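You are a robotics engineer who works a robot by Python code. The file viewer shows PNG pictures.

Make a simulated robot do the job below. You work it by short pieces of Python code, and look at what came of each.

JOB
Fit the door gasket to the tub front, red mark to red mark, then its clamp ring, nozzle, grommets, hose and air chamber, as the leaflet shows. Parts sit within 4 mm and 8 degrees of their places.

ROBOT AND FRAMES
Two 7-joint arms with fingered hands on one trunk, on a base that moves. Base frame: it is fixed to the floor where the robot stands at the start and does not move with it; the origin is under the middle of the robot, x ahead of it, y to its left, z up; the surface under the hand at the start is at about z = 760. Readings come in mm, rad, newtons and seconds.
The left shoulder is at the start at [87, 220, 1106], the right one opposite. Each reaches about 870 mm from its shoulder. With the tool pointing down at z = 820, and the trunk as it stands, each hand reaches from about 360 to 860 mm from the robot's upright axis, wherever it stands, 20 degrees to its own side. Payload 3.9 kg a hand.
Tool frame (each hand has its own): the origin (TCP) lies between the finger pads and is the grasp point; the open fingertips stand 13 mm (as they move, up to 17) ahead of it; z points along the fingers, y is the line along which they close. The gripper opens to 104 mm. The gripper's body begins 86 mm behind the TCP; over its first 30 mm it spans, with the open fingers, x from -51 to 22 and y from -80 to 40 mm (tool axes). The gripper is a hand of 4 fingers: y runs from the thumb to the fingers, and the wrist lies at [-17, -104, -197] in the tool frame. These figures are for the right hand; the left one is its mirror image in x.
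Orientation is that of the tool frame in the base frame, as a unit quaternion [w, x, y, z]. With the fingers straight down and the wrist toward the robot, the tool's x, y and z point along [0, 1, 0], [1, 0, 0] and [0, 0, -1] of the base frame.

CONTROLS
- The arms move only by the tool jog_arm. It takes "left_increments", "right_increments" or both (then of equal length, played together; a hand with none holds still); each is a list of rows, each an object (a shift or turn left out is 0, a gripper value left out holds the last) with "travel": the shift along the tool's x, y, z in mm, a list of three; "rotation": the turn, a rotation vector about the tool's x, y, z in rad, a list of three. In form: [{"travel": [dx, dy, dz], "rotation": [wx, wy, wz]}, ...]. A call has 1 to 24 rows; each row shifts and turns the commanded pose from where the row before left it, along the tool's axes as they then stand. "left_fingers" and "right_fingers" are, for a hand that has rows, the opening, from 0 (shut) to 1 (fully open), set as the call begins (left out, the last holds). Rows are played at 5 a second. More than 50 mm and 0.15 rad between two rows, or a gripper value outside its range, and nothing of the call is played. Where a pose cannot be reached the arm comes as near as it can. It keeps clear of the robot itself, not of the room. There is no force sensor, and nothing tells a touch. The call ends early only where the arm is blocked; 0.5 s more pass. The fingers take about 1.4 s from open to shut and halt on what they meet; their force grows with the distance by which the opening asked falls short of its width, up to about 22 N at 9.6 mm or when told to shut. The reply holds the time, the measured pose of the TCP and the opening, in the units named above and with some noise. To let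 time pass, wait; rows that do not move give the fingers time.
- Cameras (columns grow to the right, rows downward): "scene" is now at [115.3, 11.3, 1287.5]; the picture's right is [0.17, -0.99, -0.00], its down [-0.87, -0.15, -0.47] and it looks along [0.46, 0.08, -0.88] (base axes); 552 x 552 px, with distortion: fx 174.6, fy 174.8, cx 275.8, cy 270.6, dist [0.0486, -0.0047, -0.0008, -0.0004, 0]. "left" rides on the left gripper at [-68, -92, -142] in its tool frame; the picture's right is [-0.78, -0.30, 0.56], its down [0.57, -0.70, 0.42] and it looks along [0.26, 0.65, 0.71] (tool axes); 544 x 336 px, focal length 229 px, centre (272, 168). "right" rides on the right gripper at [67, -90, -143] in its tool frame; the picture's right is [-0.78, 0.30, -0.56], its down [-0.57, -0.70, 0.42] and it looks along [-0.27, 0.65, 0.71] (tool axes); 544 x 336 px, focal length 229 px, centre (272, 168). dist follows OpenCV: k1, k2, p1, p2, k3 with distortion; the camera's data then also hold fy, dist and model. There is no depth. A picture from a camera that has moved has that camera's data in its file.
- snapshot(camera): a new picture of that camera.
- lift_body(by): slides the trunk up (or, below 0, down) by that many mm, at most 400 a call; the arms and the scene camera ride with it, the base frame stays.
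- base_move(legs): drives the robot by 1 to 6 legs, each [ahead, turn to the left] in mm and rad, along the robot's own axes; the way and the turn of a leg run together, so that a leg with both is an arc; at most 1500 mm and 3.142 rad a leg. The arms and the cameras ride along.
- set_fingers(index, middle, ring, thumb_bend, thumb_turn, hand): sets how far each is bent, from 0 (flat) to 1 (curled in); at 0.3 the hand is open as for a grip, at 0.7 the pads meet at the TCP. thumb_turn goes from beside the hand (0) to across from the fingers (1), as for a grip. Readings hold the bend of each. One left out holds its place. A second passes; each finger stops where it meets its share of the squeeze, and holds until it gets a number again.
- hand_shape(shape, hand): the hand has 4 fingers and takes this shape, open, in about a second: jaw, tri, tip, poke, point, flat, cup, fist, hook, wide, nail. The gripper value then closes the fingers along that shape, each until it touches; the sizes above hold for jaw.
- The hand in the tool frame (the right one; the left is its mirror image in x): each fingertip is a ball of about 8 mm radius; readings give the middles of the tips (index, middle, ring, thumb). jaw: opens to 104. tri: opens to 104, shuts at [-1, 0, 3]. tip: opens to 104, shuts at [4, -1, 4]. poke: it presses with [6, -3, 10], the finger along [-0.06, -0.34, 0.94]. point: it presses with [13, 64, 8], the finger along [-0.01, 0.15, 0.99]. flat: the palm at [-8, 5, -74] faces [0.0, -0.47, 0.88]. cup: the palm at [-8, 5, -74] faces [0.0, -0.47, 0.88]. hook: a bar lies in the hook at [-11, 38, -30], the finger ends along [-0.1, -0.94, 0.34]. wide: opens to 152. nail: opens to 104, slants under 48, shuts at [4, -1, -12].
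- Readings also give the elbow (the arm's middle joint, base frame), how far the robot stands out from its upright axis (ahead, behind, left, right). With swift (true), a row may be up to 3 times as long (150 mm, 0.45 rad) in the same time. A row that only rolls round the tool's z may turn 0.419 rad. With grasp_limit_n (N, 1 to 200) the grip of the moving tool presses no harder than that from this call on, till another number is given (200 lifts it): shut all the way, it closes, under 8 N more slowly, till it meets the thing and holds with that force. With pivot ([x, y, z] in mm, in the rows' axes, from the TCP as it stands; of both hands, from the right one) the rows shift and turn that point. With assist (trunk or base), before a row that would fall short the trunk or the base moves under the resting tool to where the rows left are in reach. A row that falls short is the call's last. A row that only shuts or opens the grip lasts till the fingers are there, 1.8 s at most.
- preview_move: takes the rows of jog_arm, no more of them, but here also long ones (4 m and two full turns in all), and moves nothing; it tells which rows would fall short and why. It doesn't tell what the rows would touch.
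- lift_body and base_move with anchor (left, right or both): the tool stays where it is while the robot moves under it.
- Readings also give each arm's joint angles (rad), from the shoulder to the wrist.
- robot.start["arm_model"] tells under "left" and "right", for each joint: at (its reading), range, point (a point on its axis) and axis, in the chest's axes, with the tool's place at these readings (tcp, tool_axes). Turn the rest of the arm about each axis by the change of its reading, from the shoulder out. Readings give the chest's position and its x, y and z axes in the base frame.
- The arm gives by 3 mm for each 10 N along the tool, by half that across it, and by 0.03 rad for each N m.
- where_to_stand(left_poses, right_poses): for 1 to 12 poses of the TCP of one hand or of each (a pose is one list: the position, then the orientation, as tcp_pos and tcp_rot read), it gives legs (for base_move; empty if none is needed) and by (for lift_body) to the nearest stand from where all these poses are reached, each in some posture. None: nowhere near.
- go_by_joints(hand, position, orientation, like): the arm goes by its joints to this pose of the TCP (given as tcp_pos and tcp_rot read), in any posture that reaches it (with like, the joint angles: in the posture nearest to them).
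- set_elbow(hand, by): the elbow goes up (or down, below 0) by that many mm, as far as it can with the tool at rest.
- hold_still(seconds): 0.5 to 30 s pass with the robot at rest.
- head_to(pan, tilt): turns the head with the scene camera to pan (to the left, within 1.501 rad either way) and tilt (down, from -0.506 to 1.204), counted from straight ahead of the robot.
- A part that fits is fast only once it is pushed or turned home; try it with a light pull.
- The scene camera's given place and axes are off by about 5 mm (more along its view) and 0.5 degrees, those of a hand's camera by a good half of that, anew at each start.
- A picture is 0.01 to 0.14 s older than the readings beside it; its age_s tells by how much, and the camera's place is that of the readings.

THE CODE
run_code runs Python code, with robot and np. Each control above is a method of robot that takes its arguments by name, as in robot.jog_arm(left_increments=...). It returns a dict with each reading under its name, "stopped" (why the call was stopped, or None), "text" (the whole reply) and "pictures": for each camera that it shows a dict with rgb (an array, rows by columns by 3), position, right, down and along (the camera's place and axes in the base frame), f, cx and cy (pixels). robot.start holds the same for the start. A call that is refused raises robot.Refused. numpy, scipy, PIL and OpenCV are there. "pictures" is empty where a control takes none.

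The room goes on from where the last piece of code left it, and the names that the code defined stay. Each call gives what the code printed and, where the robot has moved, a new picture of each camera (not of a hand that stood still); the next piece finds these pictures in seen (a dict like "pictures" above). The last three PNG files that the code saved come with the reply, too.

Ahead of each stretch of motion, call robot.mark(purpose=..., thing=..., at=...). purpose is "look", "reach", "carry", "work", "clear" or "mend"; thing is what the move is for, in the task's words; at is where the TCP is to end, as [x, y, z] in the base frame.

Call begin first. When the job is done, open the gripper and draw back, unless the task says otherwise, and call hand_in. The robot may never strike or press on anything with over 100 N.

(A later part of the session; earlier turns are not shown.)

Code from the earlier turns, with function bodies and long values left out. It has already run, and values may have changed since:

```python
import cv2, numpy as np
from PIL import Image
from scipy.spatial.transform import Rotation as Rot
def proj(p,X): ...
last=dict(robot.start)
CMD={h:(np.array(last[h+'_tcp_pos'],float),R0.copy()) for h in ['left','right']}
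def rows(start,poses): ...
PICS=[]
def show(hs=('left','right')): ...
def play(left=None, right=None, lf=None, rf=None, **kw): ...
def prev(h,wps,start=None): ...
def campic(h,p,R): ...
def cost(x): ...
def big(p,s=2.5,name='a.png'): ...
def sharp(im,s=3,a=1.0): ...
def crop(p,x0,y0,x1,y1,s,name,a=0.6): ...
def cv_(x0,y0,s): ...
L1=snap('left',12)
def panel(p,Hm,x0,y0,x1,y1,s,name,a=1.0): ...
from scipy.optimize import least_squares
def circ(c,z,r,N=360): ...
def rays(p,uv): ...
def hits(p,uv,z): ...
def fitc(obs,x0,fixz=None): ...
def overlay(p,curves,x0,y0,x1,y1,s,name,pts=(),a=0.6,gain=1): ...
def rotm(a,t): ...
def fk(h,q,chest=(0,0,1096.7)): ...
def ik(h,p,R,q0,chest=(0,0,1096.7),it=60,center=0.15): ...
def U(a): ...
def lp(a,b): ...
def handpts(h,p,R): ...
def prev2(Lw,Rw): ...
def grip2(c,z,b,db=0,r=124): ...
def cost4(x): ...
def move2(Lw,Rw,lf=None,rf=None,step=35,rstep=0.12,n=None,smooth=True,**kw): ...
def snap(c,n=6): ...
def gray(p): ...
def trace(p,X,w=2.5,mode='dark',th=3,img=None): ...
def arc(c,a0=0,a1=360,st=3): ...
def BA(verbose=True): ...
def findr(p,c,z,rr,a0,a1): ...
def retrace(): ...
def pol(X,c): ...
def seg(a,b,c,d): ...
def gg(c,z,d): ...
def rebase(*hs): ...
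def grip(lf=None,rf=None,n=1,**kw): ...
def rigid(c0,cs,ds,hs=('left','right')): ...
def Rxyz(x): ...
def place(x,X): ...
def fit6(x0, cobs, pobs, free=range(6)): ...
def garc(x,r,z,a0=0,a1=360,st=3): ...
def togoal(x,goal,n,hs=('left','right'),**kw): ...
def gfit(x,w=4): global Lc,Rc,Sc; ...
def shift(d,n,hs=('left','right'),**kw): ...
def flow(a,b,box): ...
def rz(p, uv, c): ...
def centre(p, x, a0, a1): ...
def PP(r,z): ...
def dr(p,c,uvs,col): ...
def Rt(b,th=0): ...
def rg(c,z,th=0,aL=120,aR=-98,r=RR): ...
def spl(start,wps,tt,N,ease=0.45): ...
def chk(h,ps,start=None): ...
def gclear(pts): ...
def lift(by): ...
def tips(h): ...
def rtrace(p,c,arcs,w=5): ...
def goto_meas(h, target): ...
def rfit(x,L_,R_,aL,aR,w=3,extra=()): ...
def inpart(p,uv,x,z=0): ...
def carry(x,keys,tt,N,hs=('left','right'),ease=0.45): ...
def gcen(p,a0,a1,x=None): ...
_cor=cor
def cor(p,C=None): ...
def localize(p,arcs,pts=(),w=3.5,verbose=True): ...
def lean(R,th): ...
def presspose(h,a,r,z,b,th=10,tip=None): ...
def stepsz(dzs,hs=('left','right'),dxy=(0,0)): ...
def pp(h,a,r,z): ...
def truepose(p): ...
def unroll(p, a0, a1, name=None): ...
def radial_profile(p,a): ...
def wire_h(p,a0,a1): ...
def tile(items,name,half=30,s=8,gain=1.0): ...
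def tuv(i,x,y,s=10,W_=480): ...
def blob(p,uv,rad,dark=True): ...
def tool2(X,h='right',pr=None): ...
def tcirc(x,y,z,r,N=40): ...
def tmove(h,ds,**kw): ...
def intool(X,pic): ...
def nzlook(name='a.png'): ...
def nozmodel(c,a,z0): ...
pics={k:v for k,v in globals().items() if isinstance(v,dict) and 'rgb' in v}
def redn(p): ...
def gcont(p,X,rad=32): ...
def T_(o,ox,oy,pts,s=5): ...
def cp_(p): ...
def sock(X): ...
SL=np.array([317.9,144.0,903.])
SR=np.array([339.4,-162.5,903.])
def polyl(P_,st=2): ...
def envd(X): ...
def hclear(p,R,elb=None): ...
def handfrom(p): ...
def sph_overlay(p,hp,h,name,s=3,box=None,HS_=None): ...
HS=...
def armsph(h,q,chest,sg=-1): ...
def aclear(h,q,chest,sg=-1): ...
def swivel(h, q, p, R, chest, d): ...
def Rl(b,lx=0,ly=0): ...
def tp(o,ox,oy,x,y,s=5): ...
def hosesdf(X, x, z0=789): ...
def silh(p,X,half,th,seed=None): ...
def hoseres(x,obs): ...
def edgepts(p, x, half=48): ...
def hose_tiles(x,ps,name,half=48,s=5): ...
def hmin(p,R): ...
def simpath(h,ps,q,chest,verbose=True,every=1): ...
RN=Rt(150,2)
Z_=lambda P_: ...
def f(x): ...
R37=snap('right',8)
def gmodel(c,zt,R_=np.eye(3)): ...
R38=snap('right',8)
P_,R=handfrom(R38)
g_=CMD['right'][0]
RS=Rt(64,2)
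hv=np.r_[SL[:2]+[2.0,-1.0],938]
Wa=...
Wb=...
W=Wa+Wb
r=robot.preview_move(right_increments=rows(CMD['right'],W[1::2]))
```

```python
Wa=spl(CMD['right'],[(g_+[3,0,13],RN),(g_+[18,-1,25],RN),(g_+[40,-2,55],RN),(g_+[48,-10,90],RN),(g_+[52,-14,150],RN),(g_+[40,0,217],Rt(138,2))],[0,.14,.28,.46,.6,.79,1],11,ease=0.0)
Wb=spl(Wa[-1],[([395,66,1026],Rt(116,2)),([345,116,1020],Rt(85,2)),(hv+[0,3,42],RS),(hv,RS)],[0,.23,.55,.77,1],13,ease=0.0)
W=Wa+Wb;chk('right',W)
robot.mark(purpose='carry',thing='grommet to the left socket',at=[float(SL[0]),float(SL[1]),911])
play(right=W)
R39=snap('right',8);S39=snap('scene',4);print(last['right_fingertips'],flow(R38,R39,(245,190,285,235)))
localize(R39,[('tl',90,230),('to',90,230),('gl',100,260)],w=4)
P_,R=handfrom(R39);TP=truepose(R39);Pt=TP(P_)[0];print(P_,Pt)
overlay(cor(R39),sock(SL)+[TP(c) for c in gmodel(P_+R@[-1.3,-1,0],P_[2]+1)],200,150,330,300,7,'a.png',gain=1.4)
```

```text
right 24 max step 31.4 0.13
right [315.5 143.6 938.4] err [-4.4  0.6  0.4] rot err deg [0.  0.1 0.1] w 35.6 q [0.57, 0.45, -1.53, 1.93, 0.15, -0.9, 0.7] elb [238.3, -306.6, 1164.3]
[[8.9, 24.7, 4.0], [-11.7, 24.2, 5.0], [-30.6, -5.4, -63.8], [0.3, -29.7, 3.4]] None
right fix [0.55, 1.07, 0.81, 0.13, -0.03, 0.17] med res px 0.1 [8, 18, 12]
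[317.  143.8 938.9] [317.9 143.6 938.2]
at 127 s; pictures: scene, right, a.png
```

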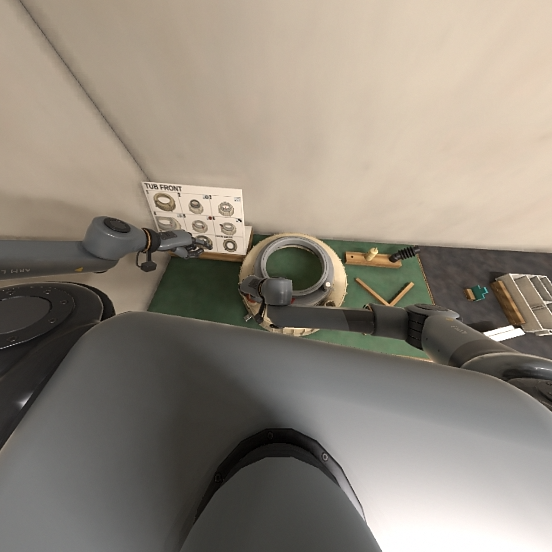

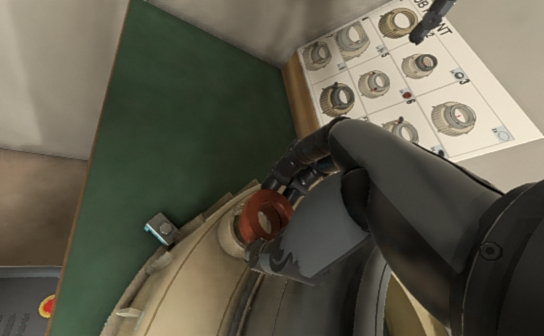

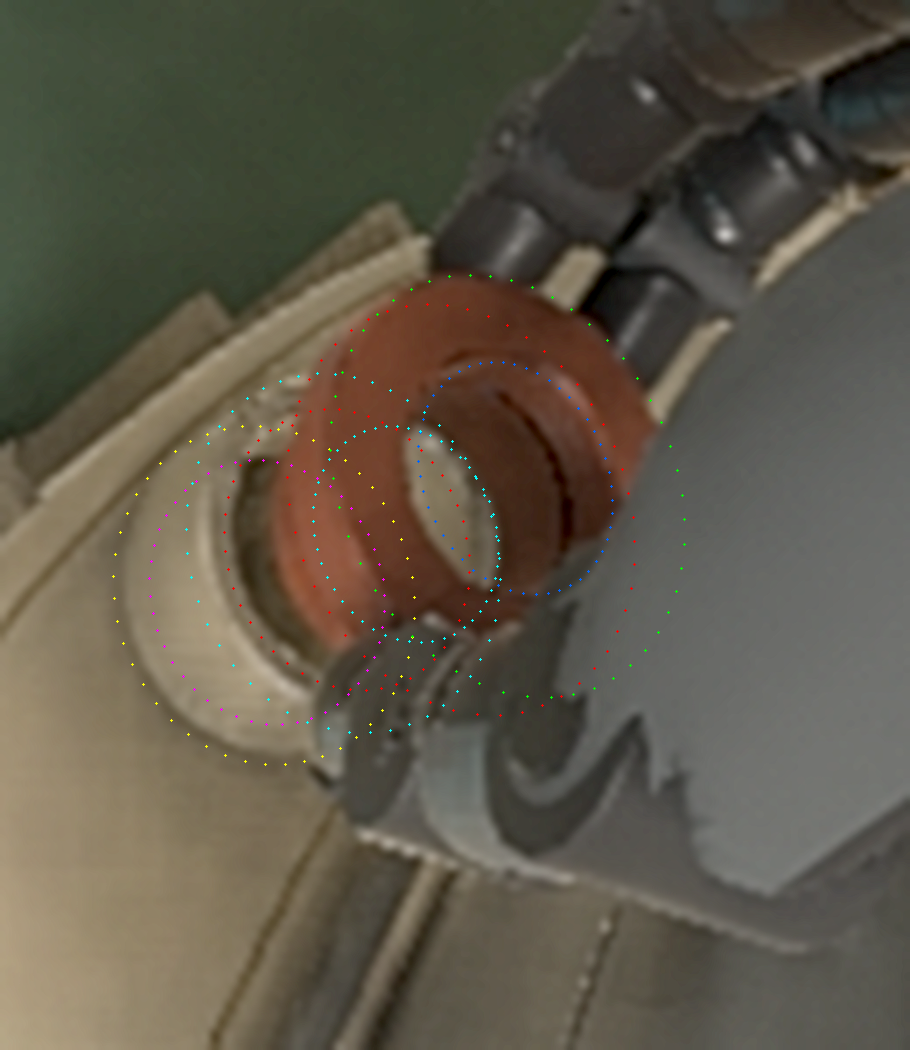

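```python
ims=[]
for p in (R37,R38,R39):
    im=sharp(cv2.resize(np.ascontiguousarray(p['rgb'][180:255,232:300]),None,fx=8,fy=8,interpolation=cv2.INTER_LANCZOS4),7,.6);im=(255*(im/255.)**(1/1.7)).astype(np.uint8);ims.append(im)
Image.fromarray(np.hstack(ims)).save('a.png')
```

```text
at 127 s; pictures: a.png
```

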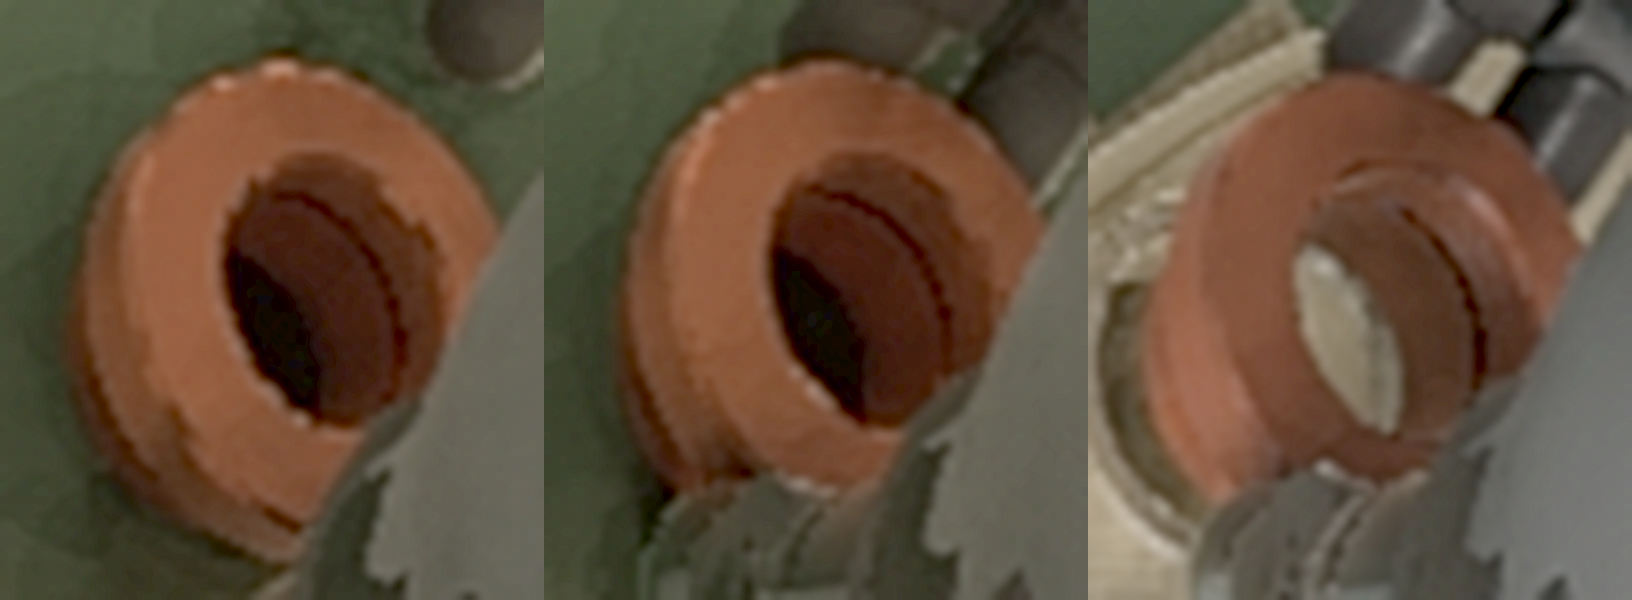

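```python
def toolcam(p):
    P_,R=handfrom(p);q=_cor(p);return dict(q,position=(q['position']-P_)@R,right=R.T@q['right'],down=R.T@q['down'],along=R.T@q['along'])
TC=toolcam(R39);print(TC['position'],toolcam(R37)['position'])
def gfit(D,x0,free,ox):
    c_=cv_(232,180,8);x0=np.array(x0,float);ds={k:rays(TC,np.array([c_(a-ox,b) for a,b in v])) for k,v in D.items()}
    def f(y):
        x=x0.copy();x[free]=y;R=Rot.from_rotvec(np.radians([x[3],x[4],0])).as_matrix();o=[];ol=(TC['position']-x[:3])@R
        for k,z,r_ in (('ht',0,x[5]),('sm',x[7],x[5]),('hb',x[8],x[5]),('ot',0,x[6])):
            if k not in ds: continue
            dl=ds[k]@R;t=(z-ol[2])/dl[:,2];X=ol+dl*t[:,None];o.append(np.linalg.norm(X[:,:2],axis=1)-r_)
        return np.concatenate(o)
    r=least_squares(f,x0[free]);x=x0.copy();x[free]=r.x;return np.round(x,1),round(float(np.std(r.fun)),2)
D37=dict(ht=[(310,152),(370,175),(420,230),(442,290),(245,190),(223,250),(235,320),(275,390),(320,425)],sm=[(290,195),(345,225),(385,280),(402,350)],hb=[(240,255),(275,290),(305,345),(320,395)],ot=[(285,60),(370,82),(440,140),(495,220),(180,105),(135,180),(125,270),(150,370),(200,450)])
D39=dict(ht=[(1370,162),(1440,172),(1500,210),(1535,280),(1310,215),(1292,270),(1303,340),(1345,405),(1390,436)],sm=[(1400,208),(1440,245),(1470,300),(1483,360),(1475,390)],hb=[(1315,245),(1350,280),(1385,335),(1401,390)],ot=[(1370,72),(1450,92),(1520,145),(1580,240),(1270,120),(1215,190),(1198,270),(1220,350),(1265,420)])
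print(np.degrees(Rot.from_matrix(RN.T@Rt(150)).as_rotvec()))
a,e=gfit(D37,[0,0,-1,2,0,13.3,24,7,23.5],[0,1,5,6,7,8],0);print(a,e)
print(gfit(D37,a,[0,1,2,3,4],0))
for fr in ([0,1,2,3,4],[0,1,3,4]): print(gfit(D39,a,fr,1088))
```

```text
[  70.2  -90.7 -145.5] [  70.2  -90.7 -145.5]
[ 2. -0. -0.]
[-1.3  0.3 -1.   2.   0.  13.7 24.2  8.8 25.1] 0.4
(array([-0.9,  0. , -1.7,  3. , -0.8, 13.7, 24.2,  8.8, 25.1]), 0.36)
(array([-0.9, -0.7, -0.6,  0.9, -0.7, 13.7, 24.2,  8.8, 25.1]), 0.81)
(array([-0.8, -0.9, -1. ,  1. , -0.6, 13.7, 24.2,  8.8, 25.1]), 0.81)
at 127 s; pictures: none, as the robot has not moved
```

```python
c_=cv_(200,150,7);q_=cor(R39)
ob=Z_([(122,560),(140,655),(215,738),(285,752),(155,455)]);ot=Z_([(197,520),(210,600),(250,672),(300,708)]);it_=Z_([(245,462),(228,520),(243,590),(290,658)])
def f(x): return np.concatenate([np.linalg.norm(hits(q_,uv,z)[:,:2]-x[:2],axis=1)-r_ for uv,z,r_ in ((ob,881,22),(ot,903,22),(it_,903,18))])
r=least_squares(f,SL[:2]);print(r.x,np.round(r.fun,1))
GA=np.array([-0.8,-0.6,0]);gcw=TP(P_+R@GA)[0];print(gcw)
d=(r.x+SL[:2])/2-gcw[:2];print(d)
```

```text
[318.  144.7] [ 0.1 -0.1  0.3  0.2  1.9 -0.3 -0.1  0.6  0.6 -0.6 -0.4 -0.7 -0.1]
[318.3 142.8 938.1]
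[-0.3  1.6]
at 127 s; pictures: none, as the robot has not moved
```

```python
stepsz([-4,-8,-12,-15,-17.5],hs=('right',),dxy=(-0.3,1.5))
def glook(S_,name='a.png',arcs=None):
    p=snap('right',8);localize(p,arcs,w=4);P_,R=handfrom(p);TP=truepose(p);print('true tcp',TP(P_)[0],'cmd',CMD['right'][0],last['right_fingertips'])
    cv=[circ(S_,903,22,50),circ(S_,881,22,50)]+[TP(tool2(circ(GA,z,r_,50),pr=(P_,R))) for z,r_ in ((-1,13.7),(-1,24.2),(8,24.2))]
    overlay(cor(p),cv,210,165,310,275,9,name,gain=1.6);return p
AL=[('tl',90,230),('to',90,230),('gl',100,260)]
R40=glook(SL,arcs=AL)
```

```text
right [317.  147.3 925.2] err [-2.6  2.8  4.7] rot err deg [ 0.1  0.1 -0. ] w 35.6 q [0.55, 0.43, -1.54, 1.88, 0.13, -0.87, 0.7] elb [233.0, -302.7, 1162.6]
right fix [0.99, 0.45, 0.08, 0.04, -0.16, 0.17] med res px 0.12 [8, 20, 7]
true tcp [319.  145.5 923.6] cmd [319.6 144.5 920.5] [[8.9, 24.7, 4.0], [-11.7, 24.2, 5.0], [-30.6, -5.4, -63.8], [0.3, -29.7, 3.4]]
at 129 s; pictures: scene, right, a.png
```

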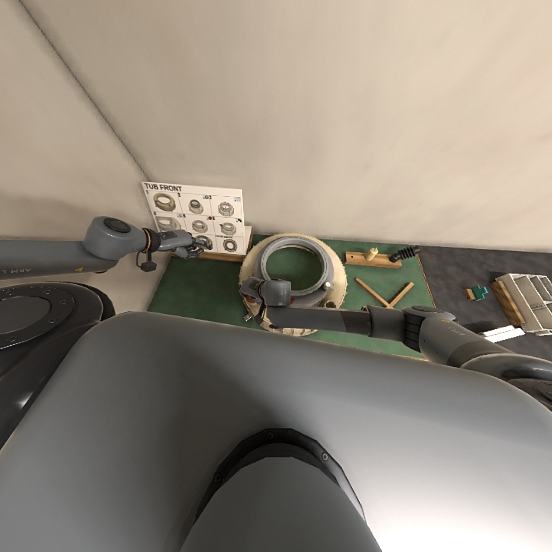

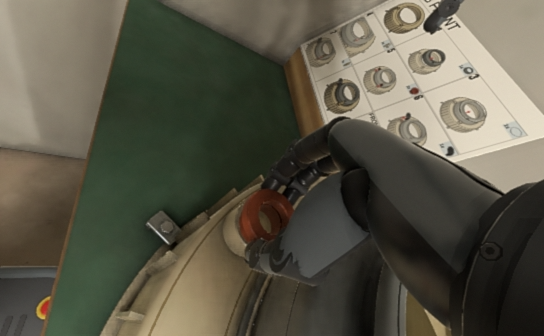

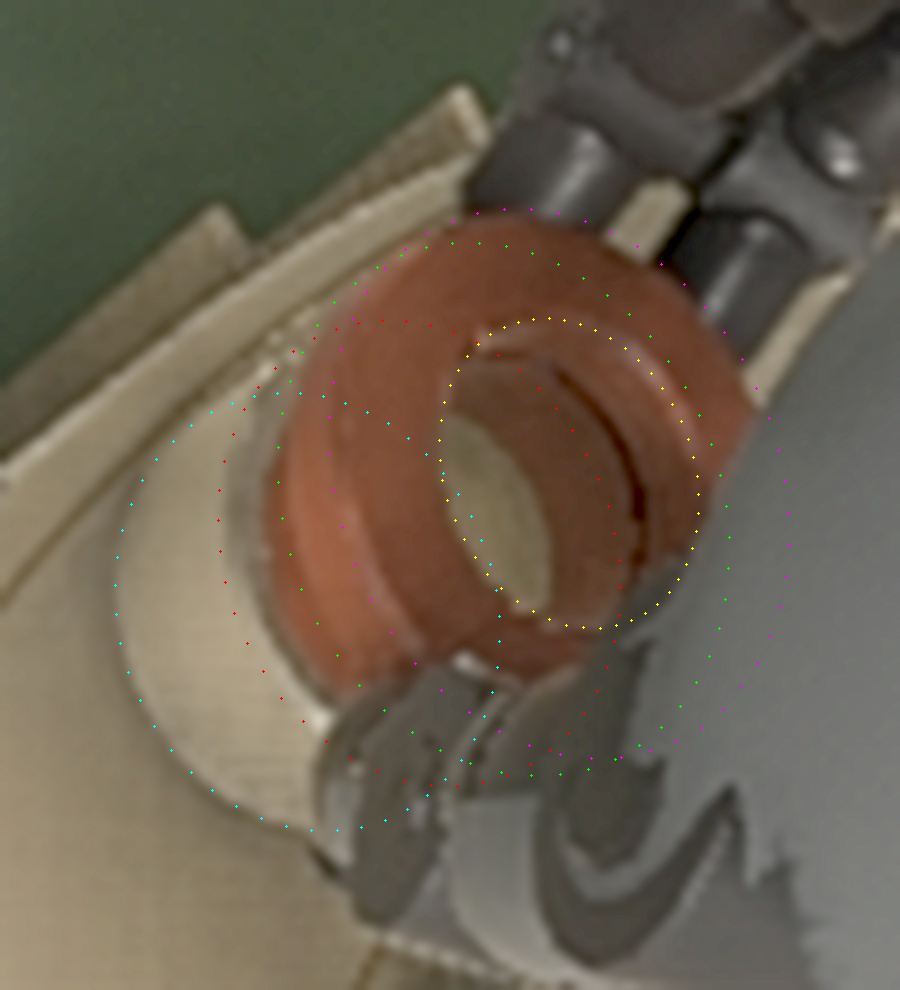

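```python
L40=snap('left',8);print(proj(cor(L40),SL))
crop(L40,0,0,544,336,2,'a.png')
ims=[]
for p in (R39,R40):
    im=sharp(cv2.resize(np.ascontiguousarray(p['rgb'][180:270,212:300]),None,fx=8,fy=8,interpolation=cv2.INTER_LANCZOS4),7,.6);im=(255*(im/255.)**(1/1.5)).astype(np.uint8);ims.append(im)
Image.fromarray(np.hstack(ims)).save('b.png')
print(flow(R39,R40,(256,198,285,236)))
```

```text
[[475.5 123.9]]
([0.550000011920929, 0.009999999776482582], 0.84)
at 129 s; pictures: a.png, b.png
```

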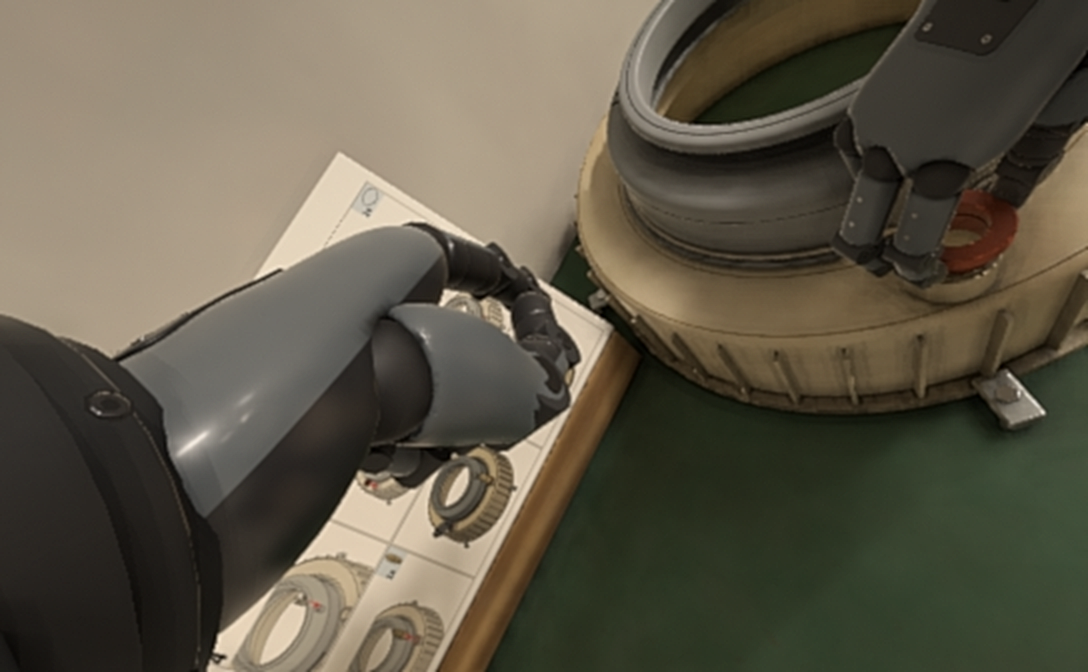

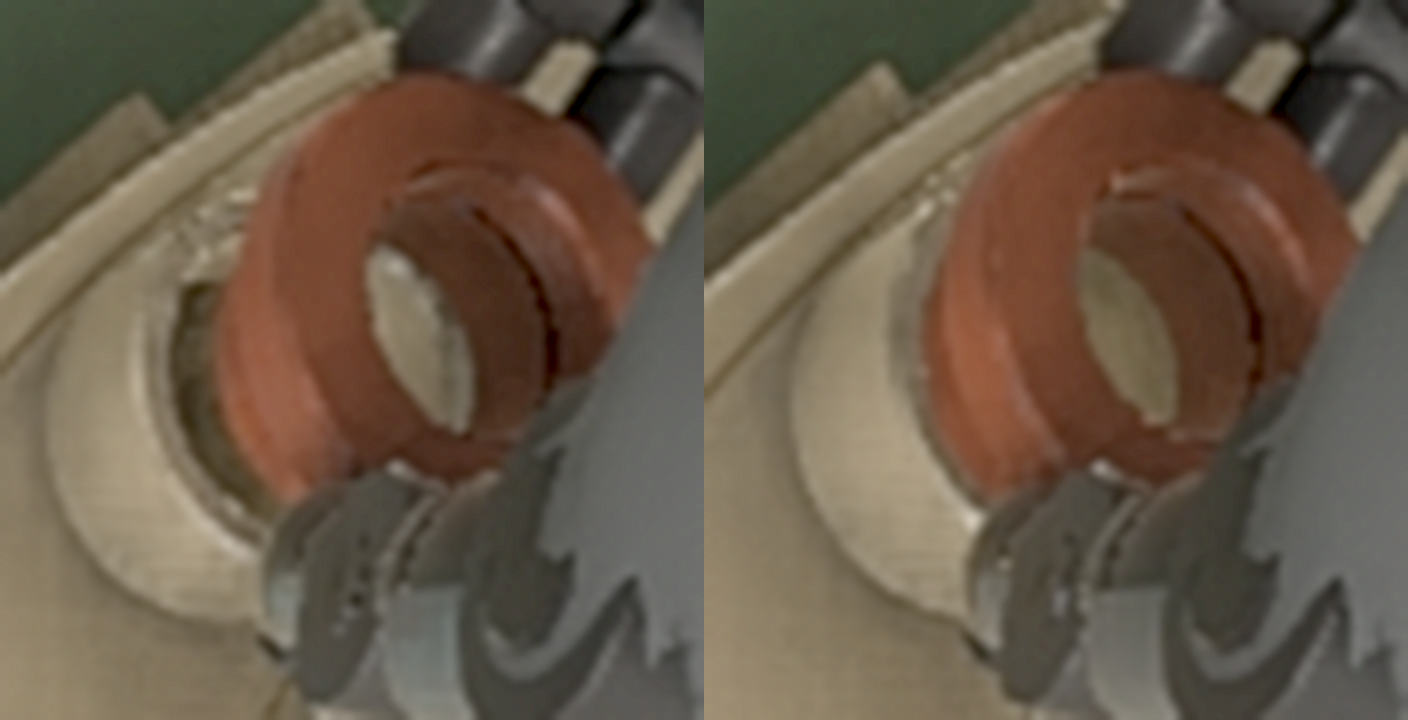

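```python
c_=cv_(212,180,8);bo=Z_([(217,370),(228,310),(232,430),(265,485)])
for z in (22,24): print(z,np.round(np.linalg.norm(hits(TC,bo,z)[:,:2]-GA[:2],axis=1),1))
localize(L40,[('tl',40,170),('to',40,170),('gl',0,360)],w=5)
P_,R=handfrom(R40);TP=truepose(R40)
cv=[circ(SL,903,22,50),circ(SL,881,22,50)]+[TP(tool2(circ(GA,z,r_,50),pr=(P_,R))) for z,r_ in ((-1,13.7),(-1,24.2),(8,24.2))]
overlay(cor(L40),cv,440,80,525,165,11,'a.png',gain=1.7)
```

```text
22 [18.8 17.6 19.2 19.5]
24 [17.7 16.7 18.1 18.5]
left fix [0.99, -0.11, 1.71, 0.18, 0.04, -0.15] med res px 0.07 [7, 28, 70]
at 129 s; pictures: a.png
```

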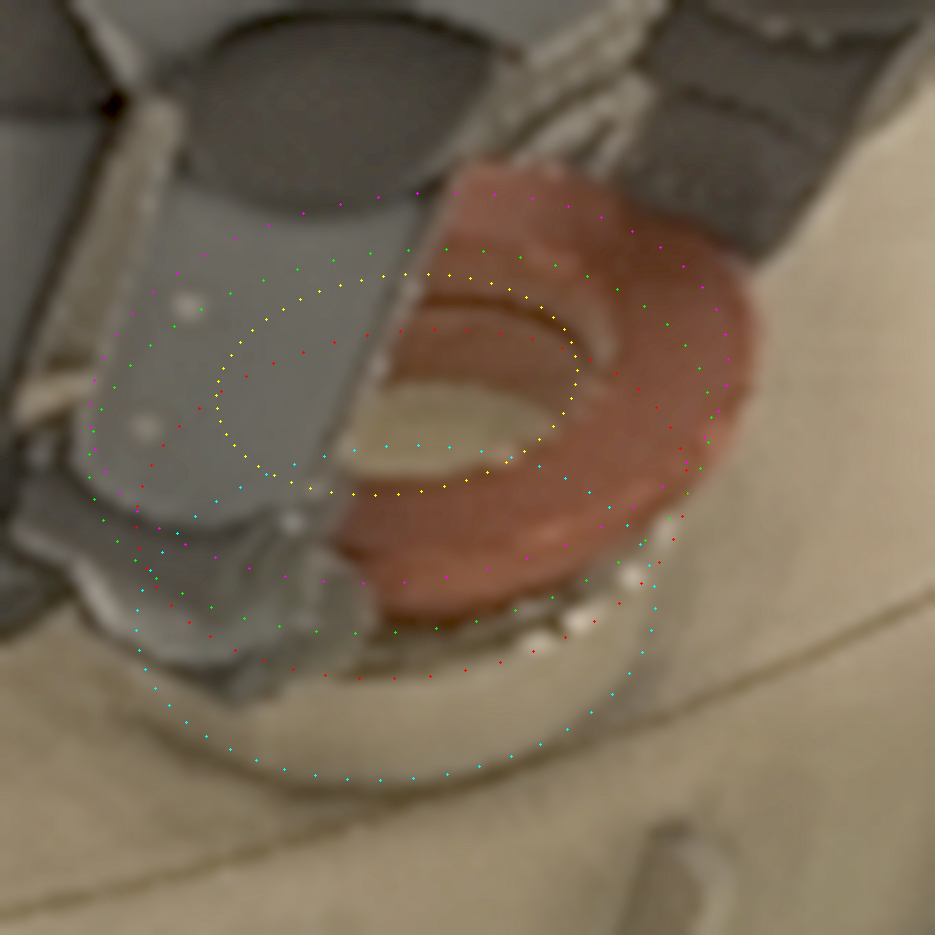

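```python
def gfit2(views,x0,free=(0,1,2,3,4),dims=(13.7,24.2,8.8,24.5)):
    x0=np.array(x0,float);free=list(free);vs=[(cor(p),{k:rays(cor(p),v) for k,v in D.items()}) for p,D in views]
    def f(y):
        x=x0.copy();x[free]=y;R=Rot.from_rotvec(np.radians([x[3],x[4],0])).as_matrix();o=[]
        for q,ds in vs:
            ol=(q['position']-x[:3])@R
            for k,z,r_ in (('ht',0,dims[0]),('sm',-dims[2],dims[0]),('hb',-dims[3],dims[0]),('ot',0,dims[1]),('ob',-dims[2],dims[1])):
                if k not in ds: continue
                dl=ds[k]@R;t=(z-ol[2])/dl[:,2];X=ol+dl*t[:,None];o.append(np.linalg.norm(X[:,:2],axis=1)-r_)
        return np.concatenate(o)
    r=least_squares(f,x0[free],loss='soft_l1',f_scale=0.6);x=x0.copy();x[free]=r.x;return np.round(x,1),round(float(np.std(r.fun)),2)
def ZD(D,x0,y0,s,ox=0,oy=0): c_=cv_(x0,y0,s);return {k:np.array([c_(a-ox,b-oy) for a,b in v]) for k,v in D.items()}
DL=ZD(dict(ht=[(440,238),(520,247),(590,290),(617,345),(590,410),(520,455),(420,477),(340,470)],sm=[(430,298),(500,305),(570,335)],hb=[(400,388),(470,383),(540,402)],ot=[(480,162),(570,172),(740,265),(765,330)],ob=[(420,620),(520,598),(640,525)]),440,80,11)
DR=ZD(dict(ht=[(1160,168),(1230,180),(1285,225),(1318,290),(1100,200),(1078,270),(1090,345),(1130,410),(1170,436)],sm=[(1180,205),(1225,250),(1252,310),(1260,360)],hb=[(1095,248),(1135,285),(1165,340),(1177,400)],ot=[(1150,72),(1230,92),(1300,145),(1360,240)]),212,180,8,704)
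print(gfit2([(L40,DL),(R40,DR)],[318,144,926,0,0]),gfit2([(L40,DL),(R40,DR)],[318,144,926,0,0],(0,1,2)))
for z in (925,927.5): print(z,gfit2([(L40,DL)],[318,144,z,0,0],(0,1,3,4)),gfit2([(R40,DR)],[318,144,z,0,0],(0,1,3,4)))
```

```text
(array([317.5, 143.2, 927.2,  -0.6,  -0.8]), 0.62) (array([317.6, 143.2, 927.3,   0. ,   0. ]), 0.61)
925 (array([317.7, 142. , 925. ,  -2. ,   0.5]), 0.59) (array([319.1, 143.8, 925. ,   1.5,  -0.5]), 0.57)
927.5 (array([317.5, 143.7, 927.5,  -1.7,   0.7]), 0.6) (array([317.4, 142.8, 927.5,   1.3,  -0.1]), 0.55)
at 129 s; pictures: none, as the robot has not moved
```

```python
p_,R=CMD['right']
play(right=[(p_+[0.1,0.3,3.5],R),(p_+[0.4,1.2,3.5],R),(p_+[0.4,1.2,1],R),(p_+[0.4,1.2,-2],R)])
R41=glook(SL,arcs=AL);L41=snap('left',8);L41['fix']=L40['fix']
print('left flow',flow(L40,L41,(478,92,510,135)),'right flow',flow(R40,R41,(256,198,285,236)))
crop(L41,440,80,525,165,8,'b.png')
```

```text
right [318.  147.7 922.2] err [-2.   2.   3.7] rot err deg [ 0.2  0.2 -0. ] w 35.5 q [0.55, 0.43, -1.54, 1.87, 0.13, -0.86, 0.7] elb [235.4, -301.6, 1162.9]
right fix [0.62, 1.27, 0.59, 0.19, 0.11, 0.17] med res px 0.11 [9, 18, 6]
true tcp [320.6 146.9 921.3] cmd [320.  145.7 918.5] [[8.9, 24.7, 4.0], [-11.7, 24.2, 5.0], [-30.6, -5.4, -63.8], [-1.2, -28.7, 1.8]]
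left flow ([-2.740000009536743, 1.440000057220459], 0.81) right flow ([0.10000000149011612, -0.019999999552965164], 0.87)
at 130 s; pictures: scene, a.png, b.png
```

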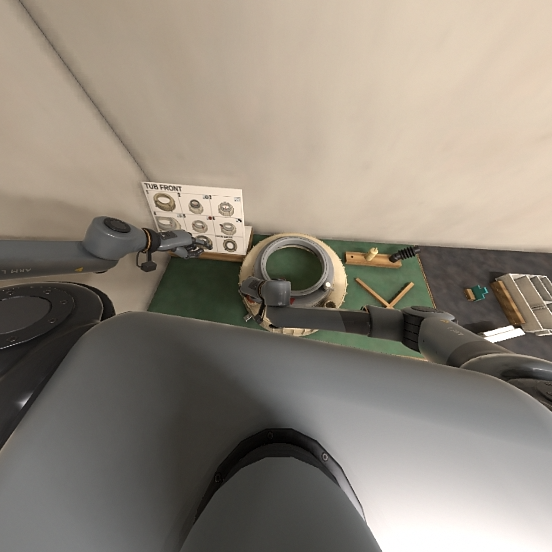

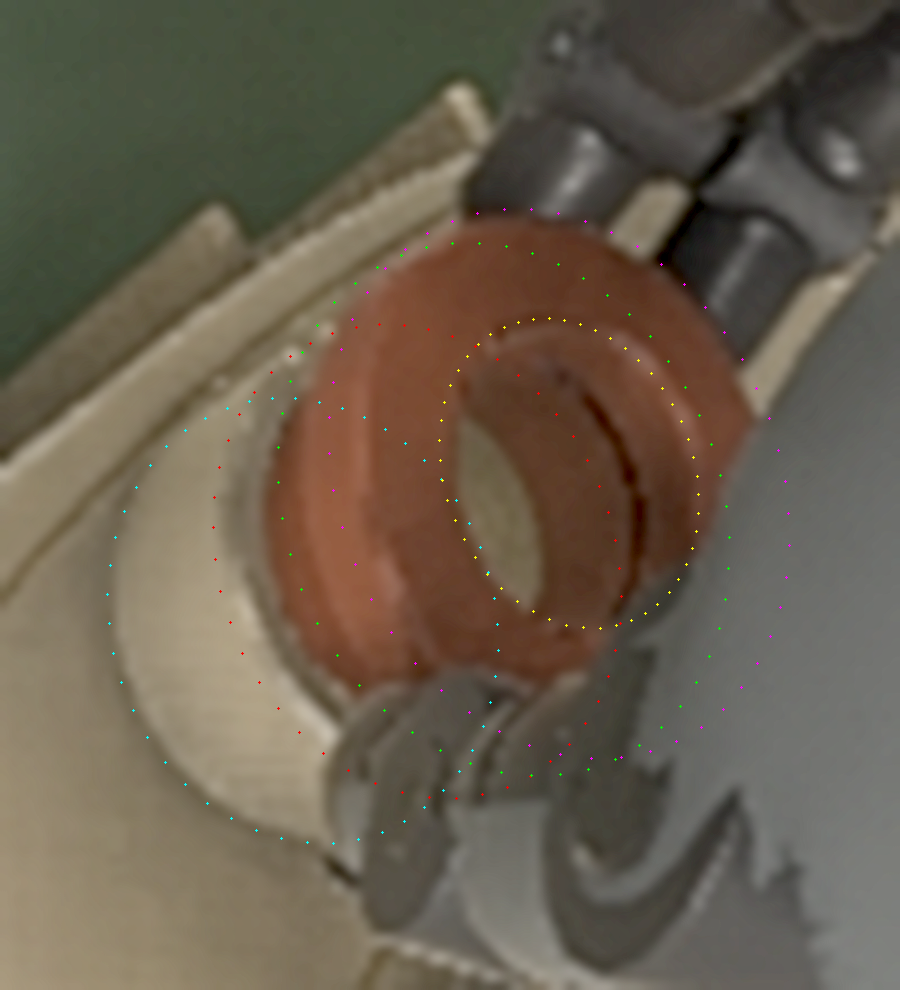

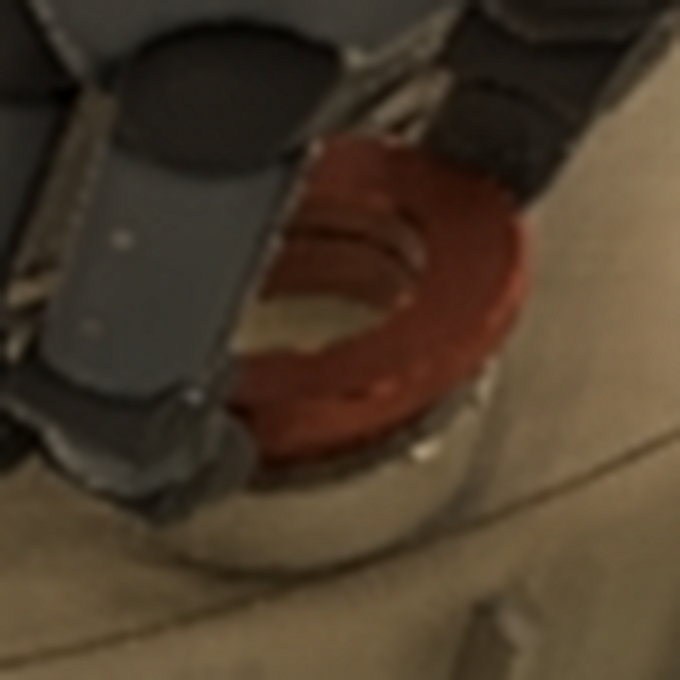

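```python
def two(a,ba,b,bb,name,s=9,g=1.7):
    ims=[]
    for p,(x0,y0) in ((a,ba),(b,bb)):
        im=sharp(cv2.resize(np.ascontiguousarray(p['rgb'][y0:y0+90,x0:x0+88]),None,fx=s,fy=s,interpolation=cv2.INTER_LANCZOS4),s*.9,.7);im=(255*(im/255.)**(1/g)).astype(np.uint8);ims.append(im)
    Image.fromarray(np.hstack(ims)).save(name)
two(R41,(212,180),L41,(437,80),'a.png')
```

```text
at 130 s; pictures: a.png
```

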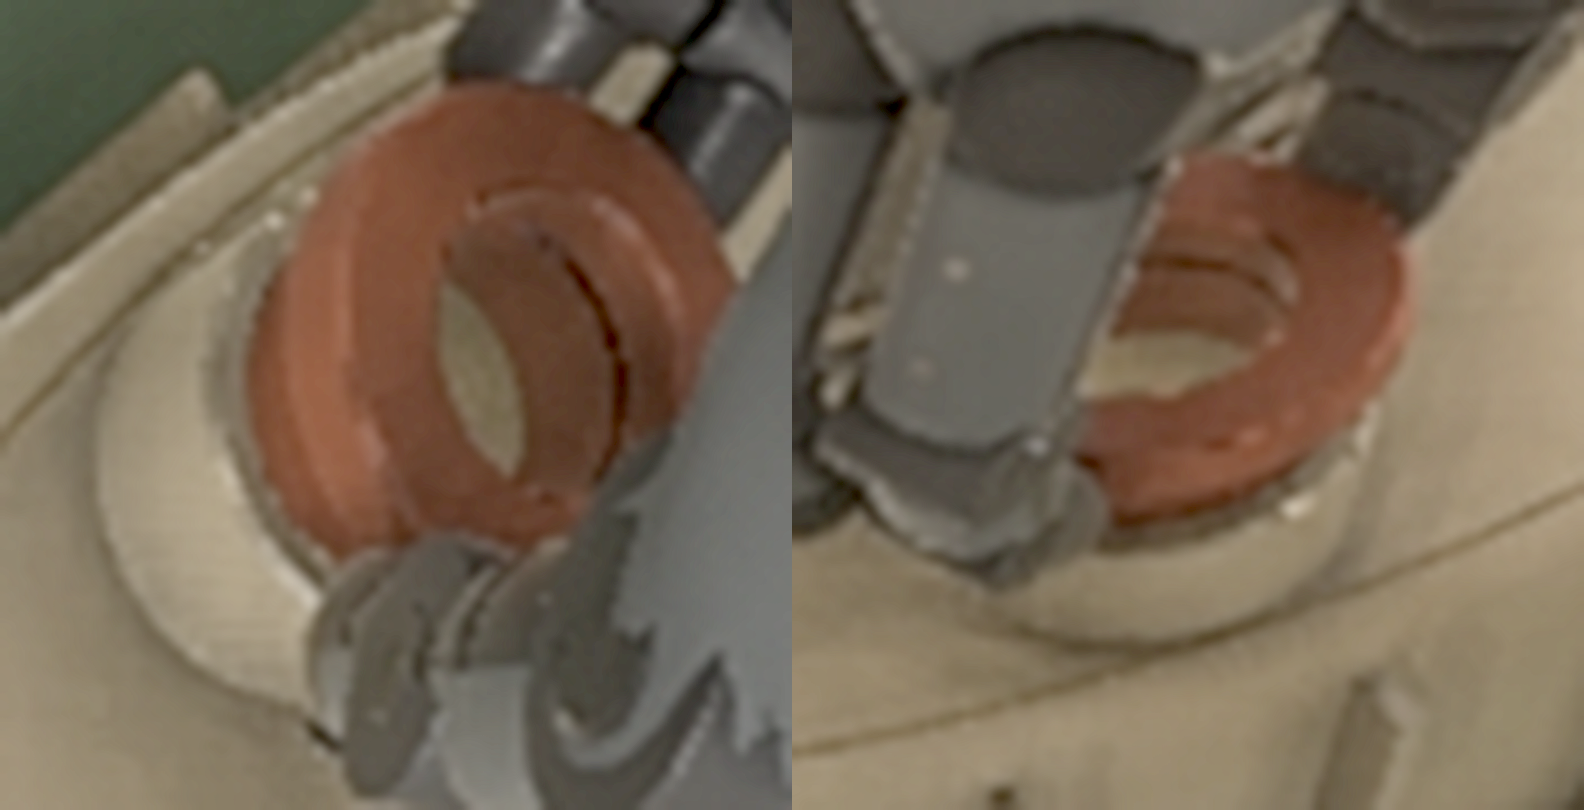

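```python
DR1=ZD(dict(ht=[(535,188),(605,202),(660,255),(682,320),(460,225),(440,290),(443,380),(475,445),(520,485)],sm=[(565,255),(600,305),(622,370),(620,430)],hb=[(450,285),(490,325),(517,385),(524,440)],ot=[(500,84),(590,108),(670,175),(735,275),(370,160),(353,260),(358,360),(390,455)],ob=[(290,290),(290,380),(315,465)]),212,180,9)
DL1=ZD(dict(ht=[(1160,228),(1240,230),(1290,265),(1297,310),(1260,360),(1190,393),(1120,402)],sm=[(1150,259),(1220,266),(1270,290)],hb=[(1120,337),(1190,331),(1250,345)],ot=[(1200,158),(1280,166),(1400,235)],ob=[(1130,527),(1230,505),(1340,435)]),437,80,9,792)
x41,e=gfit2([(L41,DL1),(R41,DR1)],[318,144,926,0,0]);print(x41,e)
R_=Rot.from_rotvec(np.radians([x41[3],x41[4],0])).as_matrix();print('axis',R_[:,2],'bottom centre',x41[:3]-24.3*R_[:,2])
for z in (924,926): print(z,gfit2([(L41,DL1)],[318,144,z,0,0],(0,1,3,4)),gfit2([(R41,DR1)],[318,144,z,0,0],(0,1,3,4)))
```

```text
[320.3 144.9 925.4  -0.7   3.9] 1.03
axis [0.1 0.  1. ] bottom centre [318.6 144.6 901.2]
924 (array([319.5, 144.5, 924. ,  -2.4,   4.3]), 0.69) (array([321.7, 144.7, 924. ,   2.3,   4.4]), 0.87)
926 (array([319.3, 145.9, 926. ,  -2.3,   4.5]), 0.71) (array([320.4, 143.8, 926. ,   2.6,   4.9]), 0.94)
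at 130 s; pictures: none, as the robot has not moved
```

```python
p_,R=CMD['right']
play(right=[(p_+[-0.3,-0.3,1.2],R)]*3,rf=0,grasp_limit_n=8)
R42=glook(SL,arcs=AL);L42=snap('left',8);L42['fix']=L40['fix']
print('left flow',flow(L41,L42,(478,92,510,135)),'right flow',flow(R41,R42,(256,198,285,236)))
two(R42,(212,180),L42,(437,80),'a.png')
```

```text
right [318.1 147.6 923.3] err [-1.6  2.2  3.6] rot err deg [ 0.2  0.2 -0. ] w 38.3 q [0.55, 0.43, -1.53, 1.87, 0.13, -0.86, 0.7] elb [236.5, -303.9, 1164.7]
right fix [1.61, 0.87, 0.91, -0.01, -0.26, 0.09] med res px 0.12 [7, 20, 6]
true tcp [320.3 145.8 921.8] cmd [319.7 145.4 919.7] [[9.1, 25.9, 3.6], [-10.5, 26.4, 3.5], [-29.9, -3.5, -65.0], [-0.4, -29.6, 3.4]]
left flow ([1.0800000429153442, -0.49000000953674316], 0.92) right flow ([-0.3100000023841858, 0.05999999865889549], 0.9)
at 131 s; pictures: scene, a.png
```

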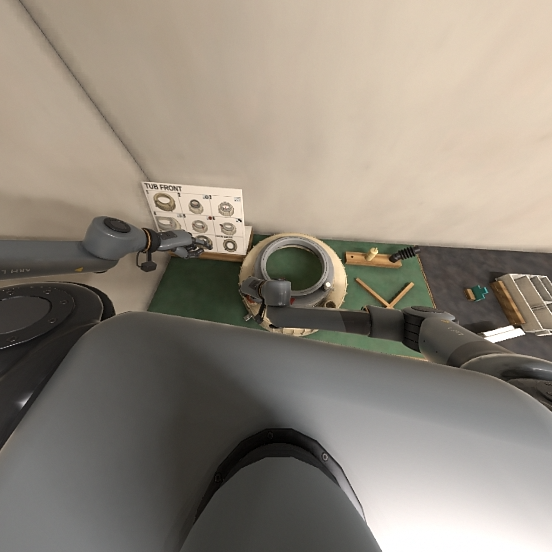

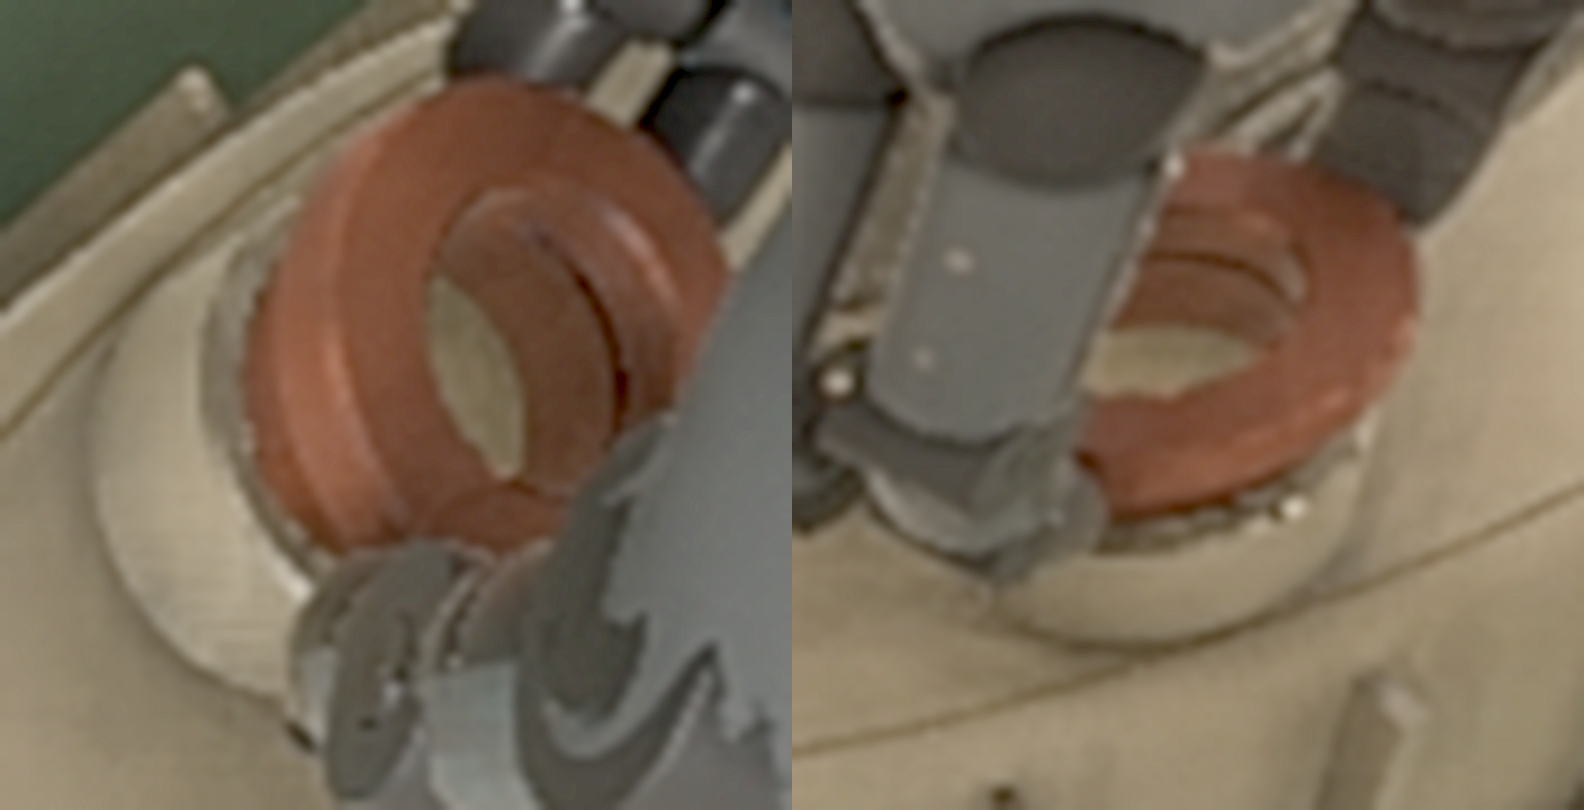

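```python
print([k for k,p in pics.items() if p.get('cam')=='left'], len(PICS))
crop(L1,0,0,544,336,3,'a.png')
```

```text
['L', 'L1', 'L0', 'L2', 'L3', 'L4', 'L5', 'L6', 'Lc', 'La', 'Lp', 'L7', 'L8', 'L9', 'L10', 'L11', 'L12', 'L13', 'Lq', 'L14', 'L15', 'L16', 'L17', 'Lx', 'L18', 'L19'] 1
at 131 s; pictures: a.png
```

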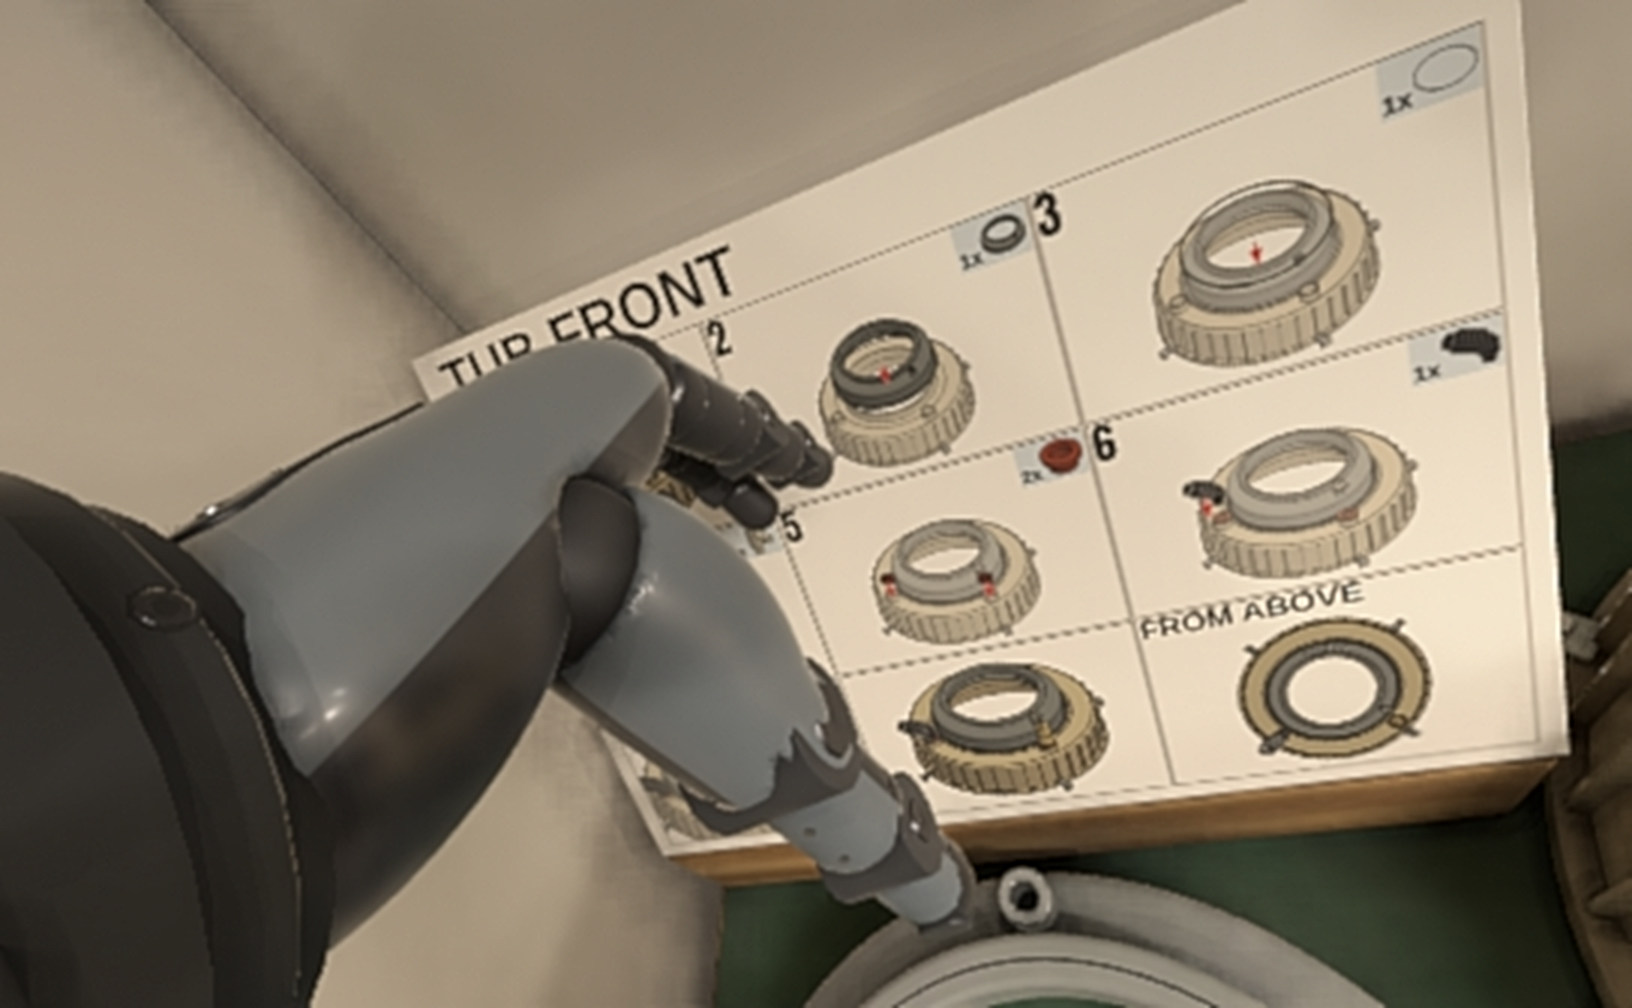

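```python
robot.mark(purpose='mend',thing='grommet caught on the rim of the left socket',at=[float(SL[0]),float(SL[1]),911])
p_,R=CMD['right']
play(right=[(p_+[0,0,3],R),(p_+[0,0,6.5],R)],rf=0,grasp_limit_n=12)
R43=glook(SL,arcs=AL);L43=snap('left',8);L43['fix']=L40['fix']
print('left flow',flow(L42,L43,(478,92,510,135)),flow(L40,L43,(478,92,510,135)),'right flow',flow(R42,R43,(256,198,285,236)))
two(R43,(212,180),L43,(437,80),'a.png')
```

```text
right [317.9 146.  927.9] err [-1.8  0.6  1.7] rot err deg [0.  0.1 0.1] w 38.6 q [0.56, 0.43, -1.53, 1.89, 0.13, -0.88, 0.69] elb [235.9, -303.6, 1161.8]
right fix [5.1, 1.97, -0.12, -0.07, -1.71, 0.45] med res px 0.21 [8, 20, 7]
true tcp [318.5 143.5 924.7] cmd [319.7 145.4 926.2] [[9.0, 24.6, 3.4], [-11.2, 25.0, 2.5], [-29.9, -3.5, -65.0], [-0.2, -31.5, 3.3]]
left flow ([2.119999885559082, -1.5099999904632568], 0.87) ([0.36000001430511475, -0.5899999737739563], 0.88) right flow ([-0.5799999833106995, 0.36000001430511475], 0.85)
at 132 s; pictures: scene, right, a.png
```

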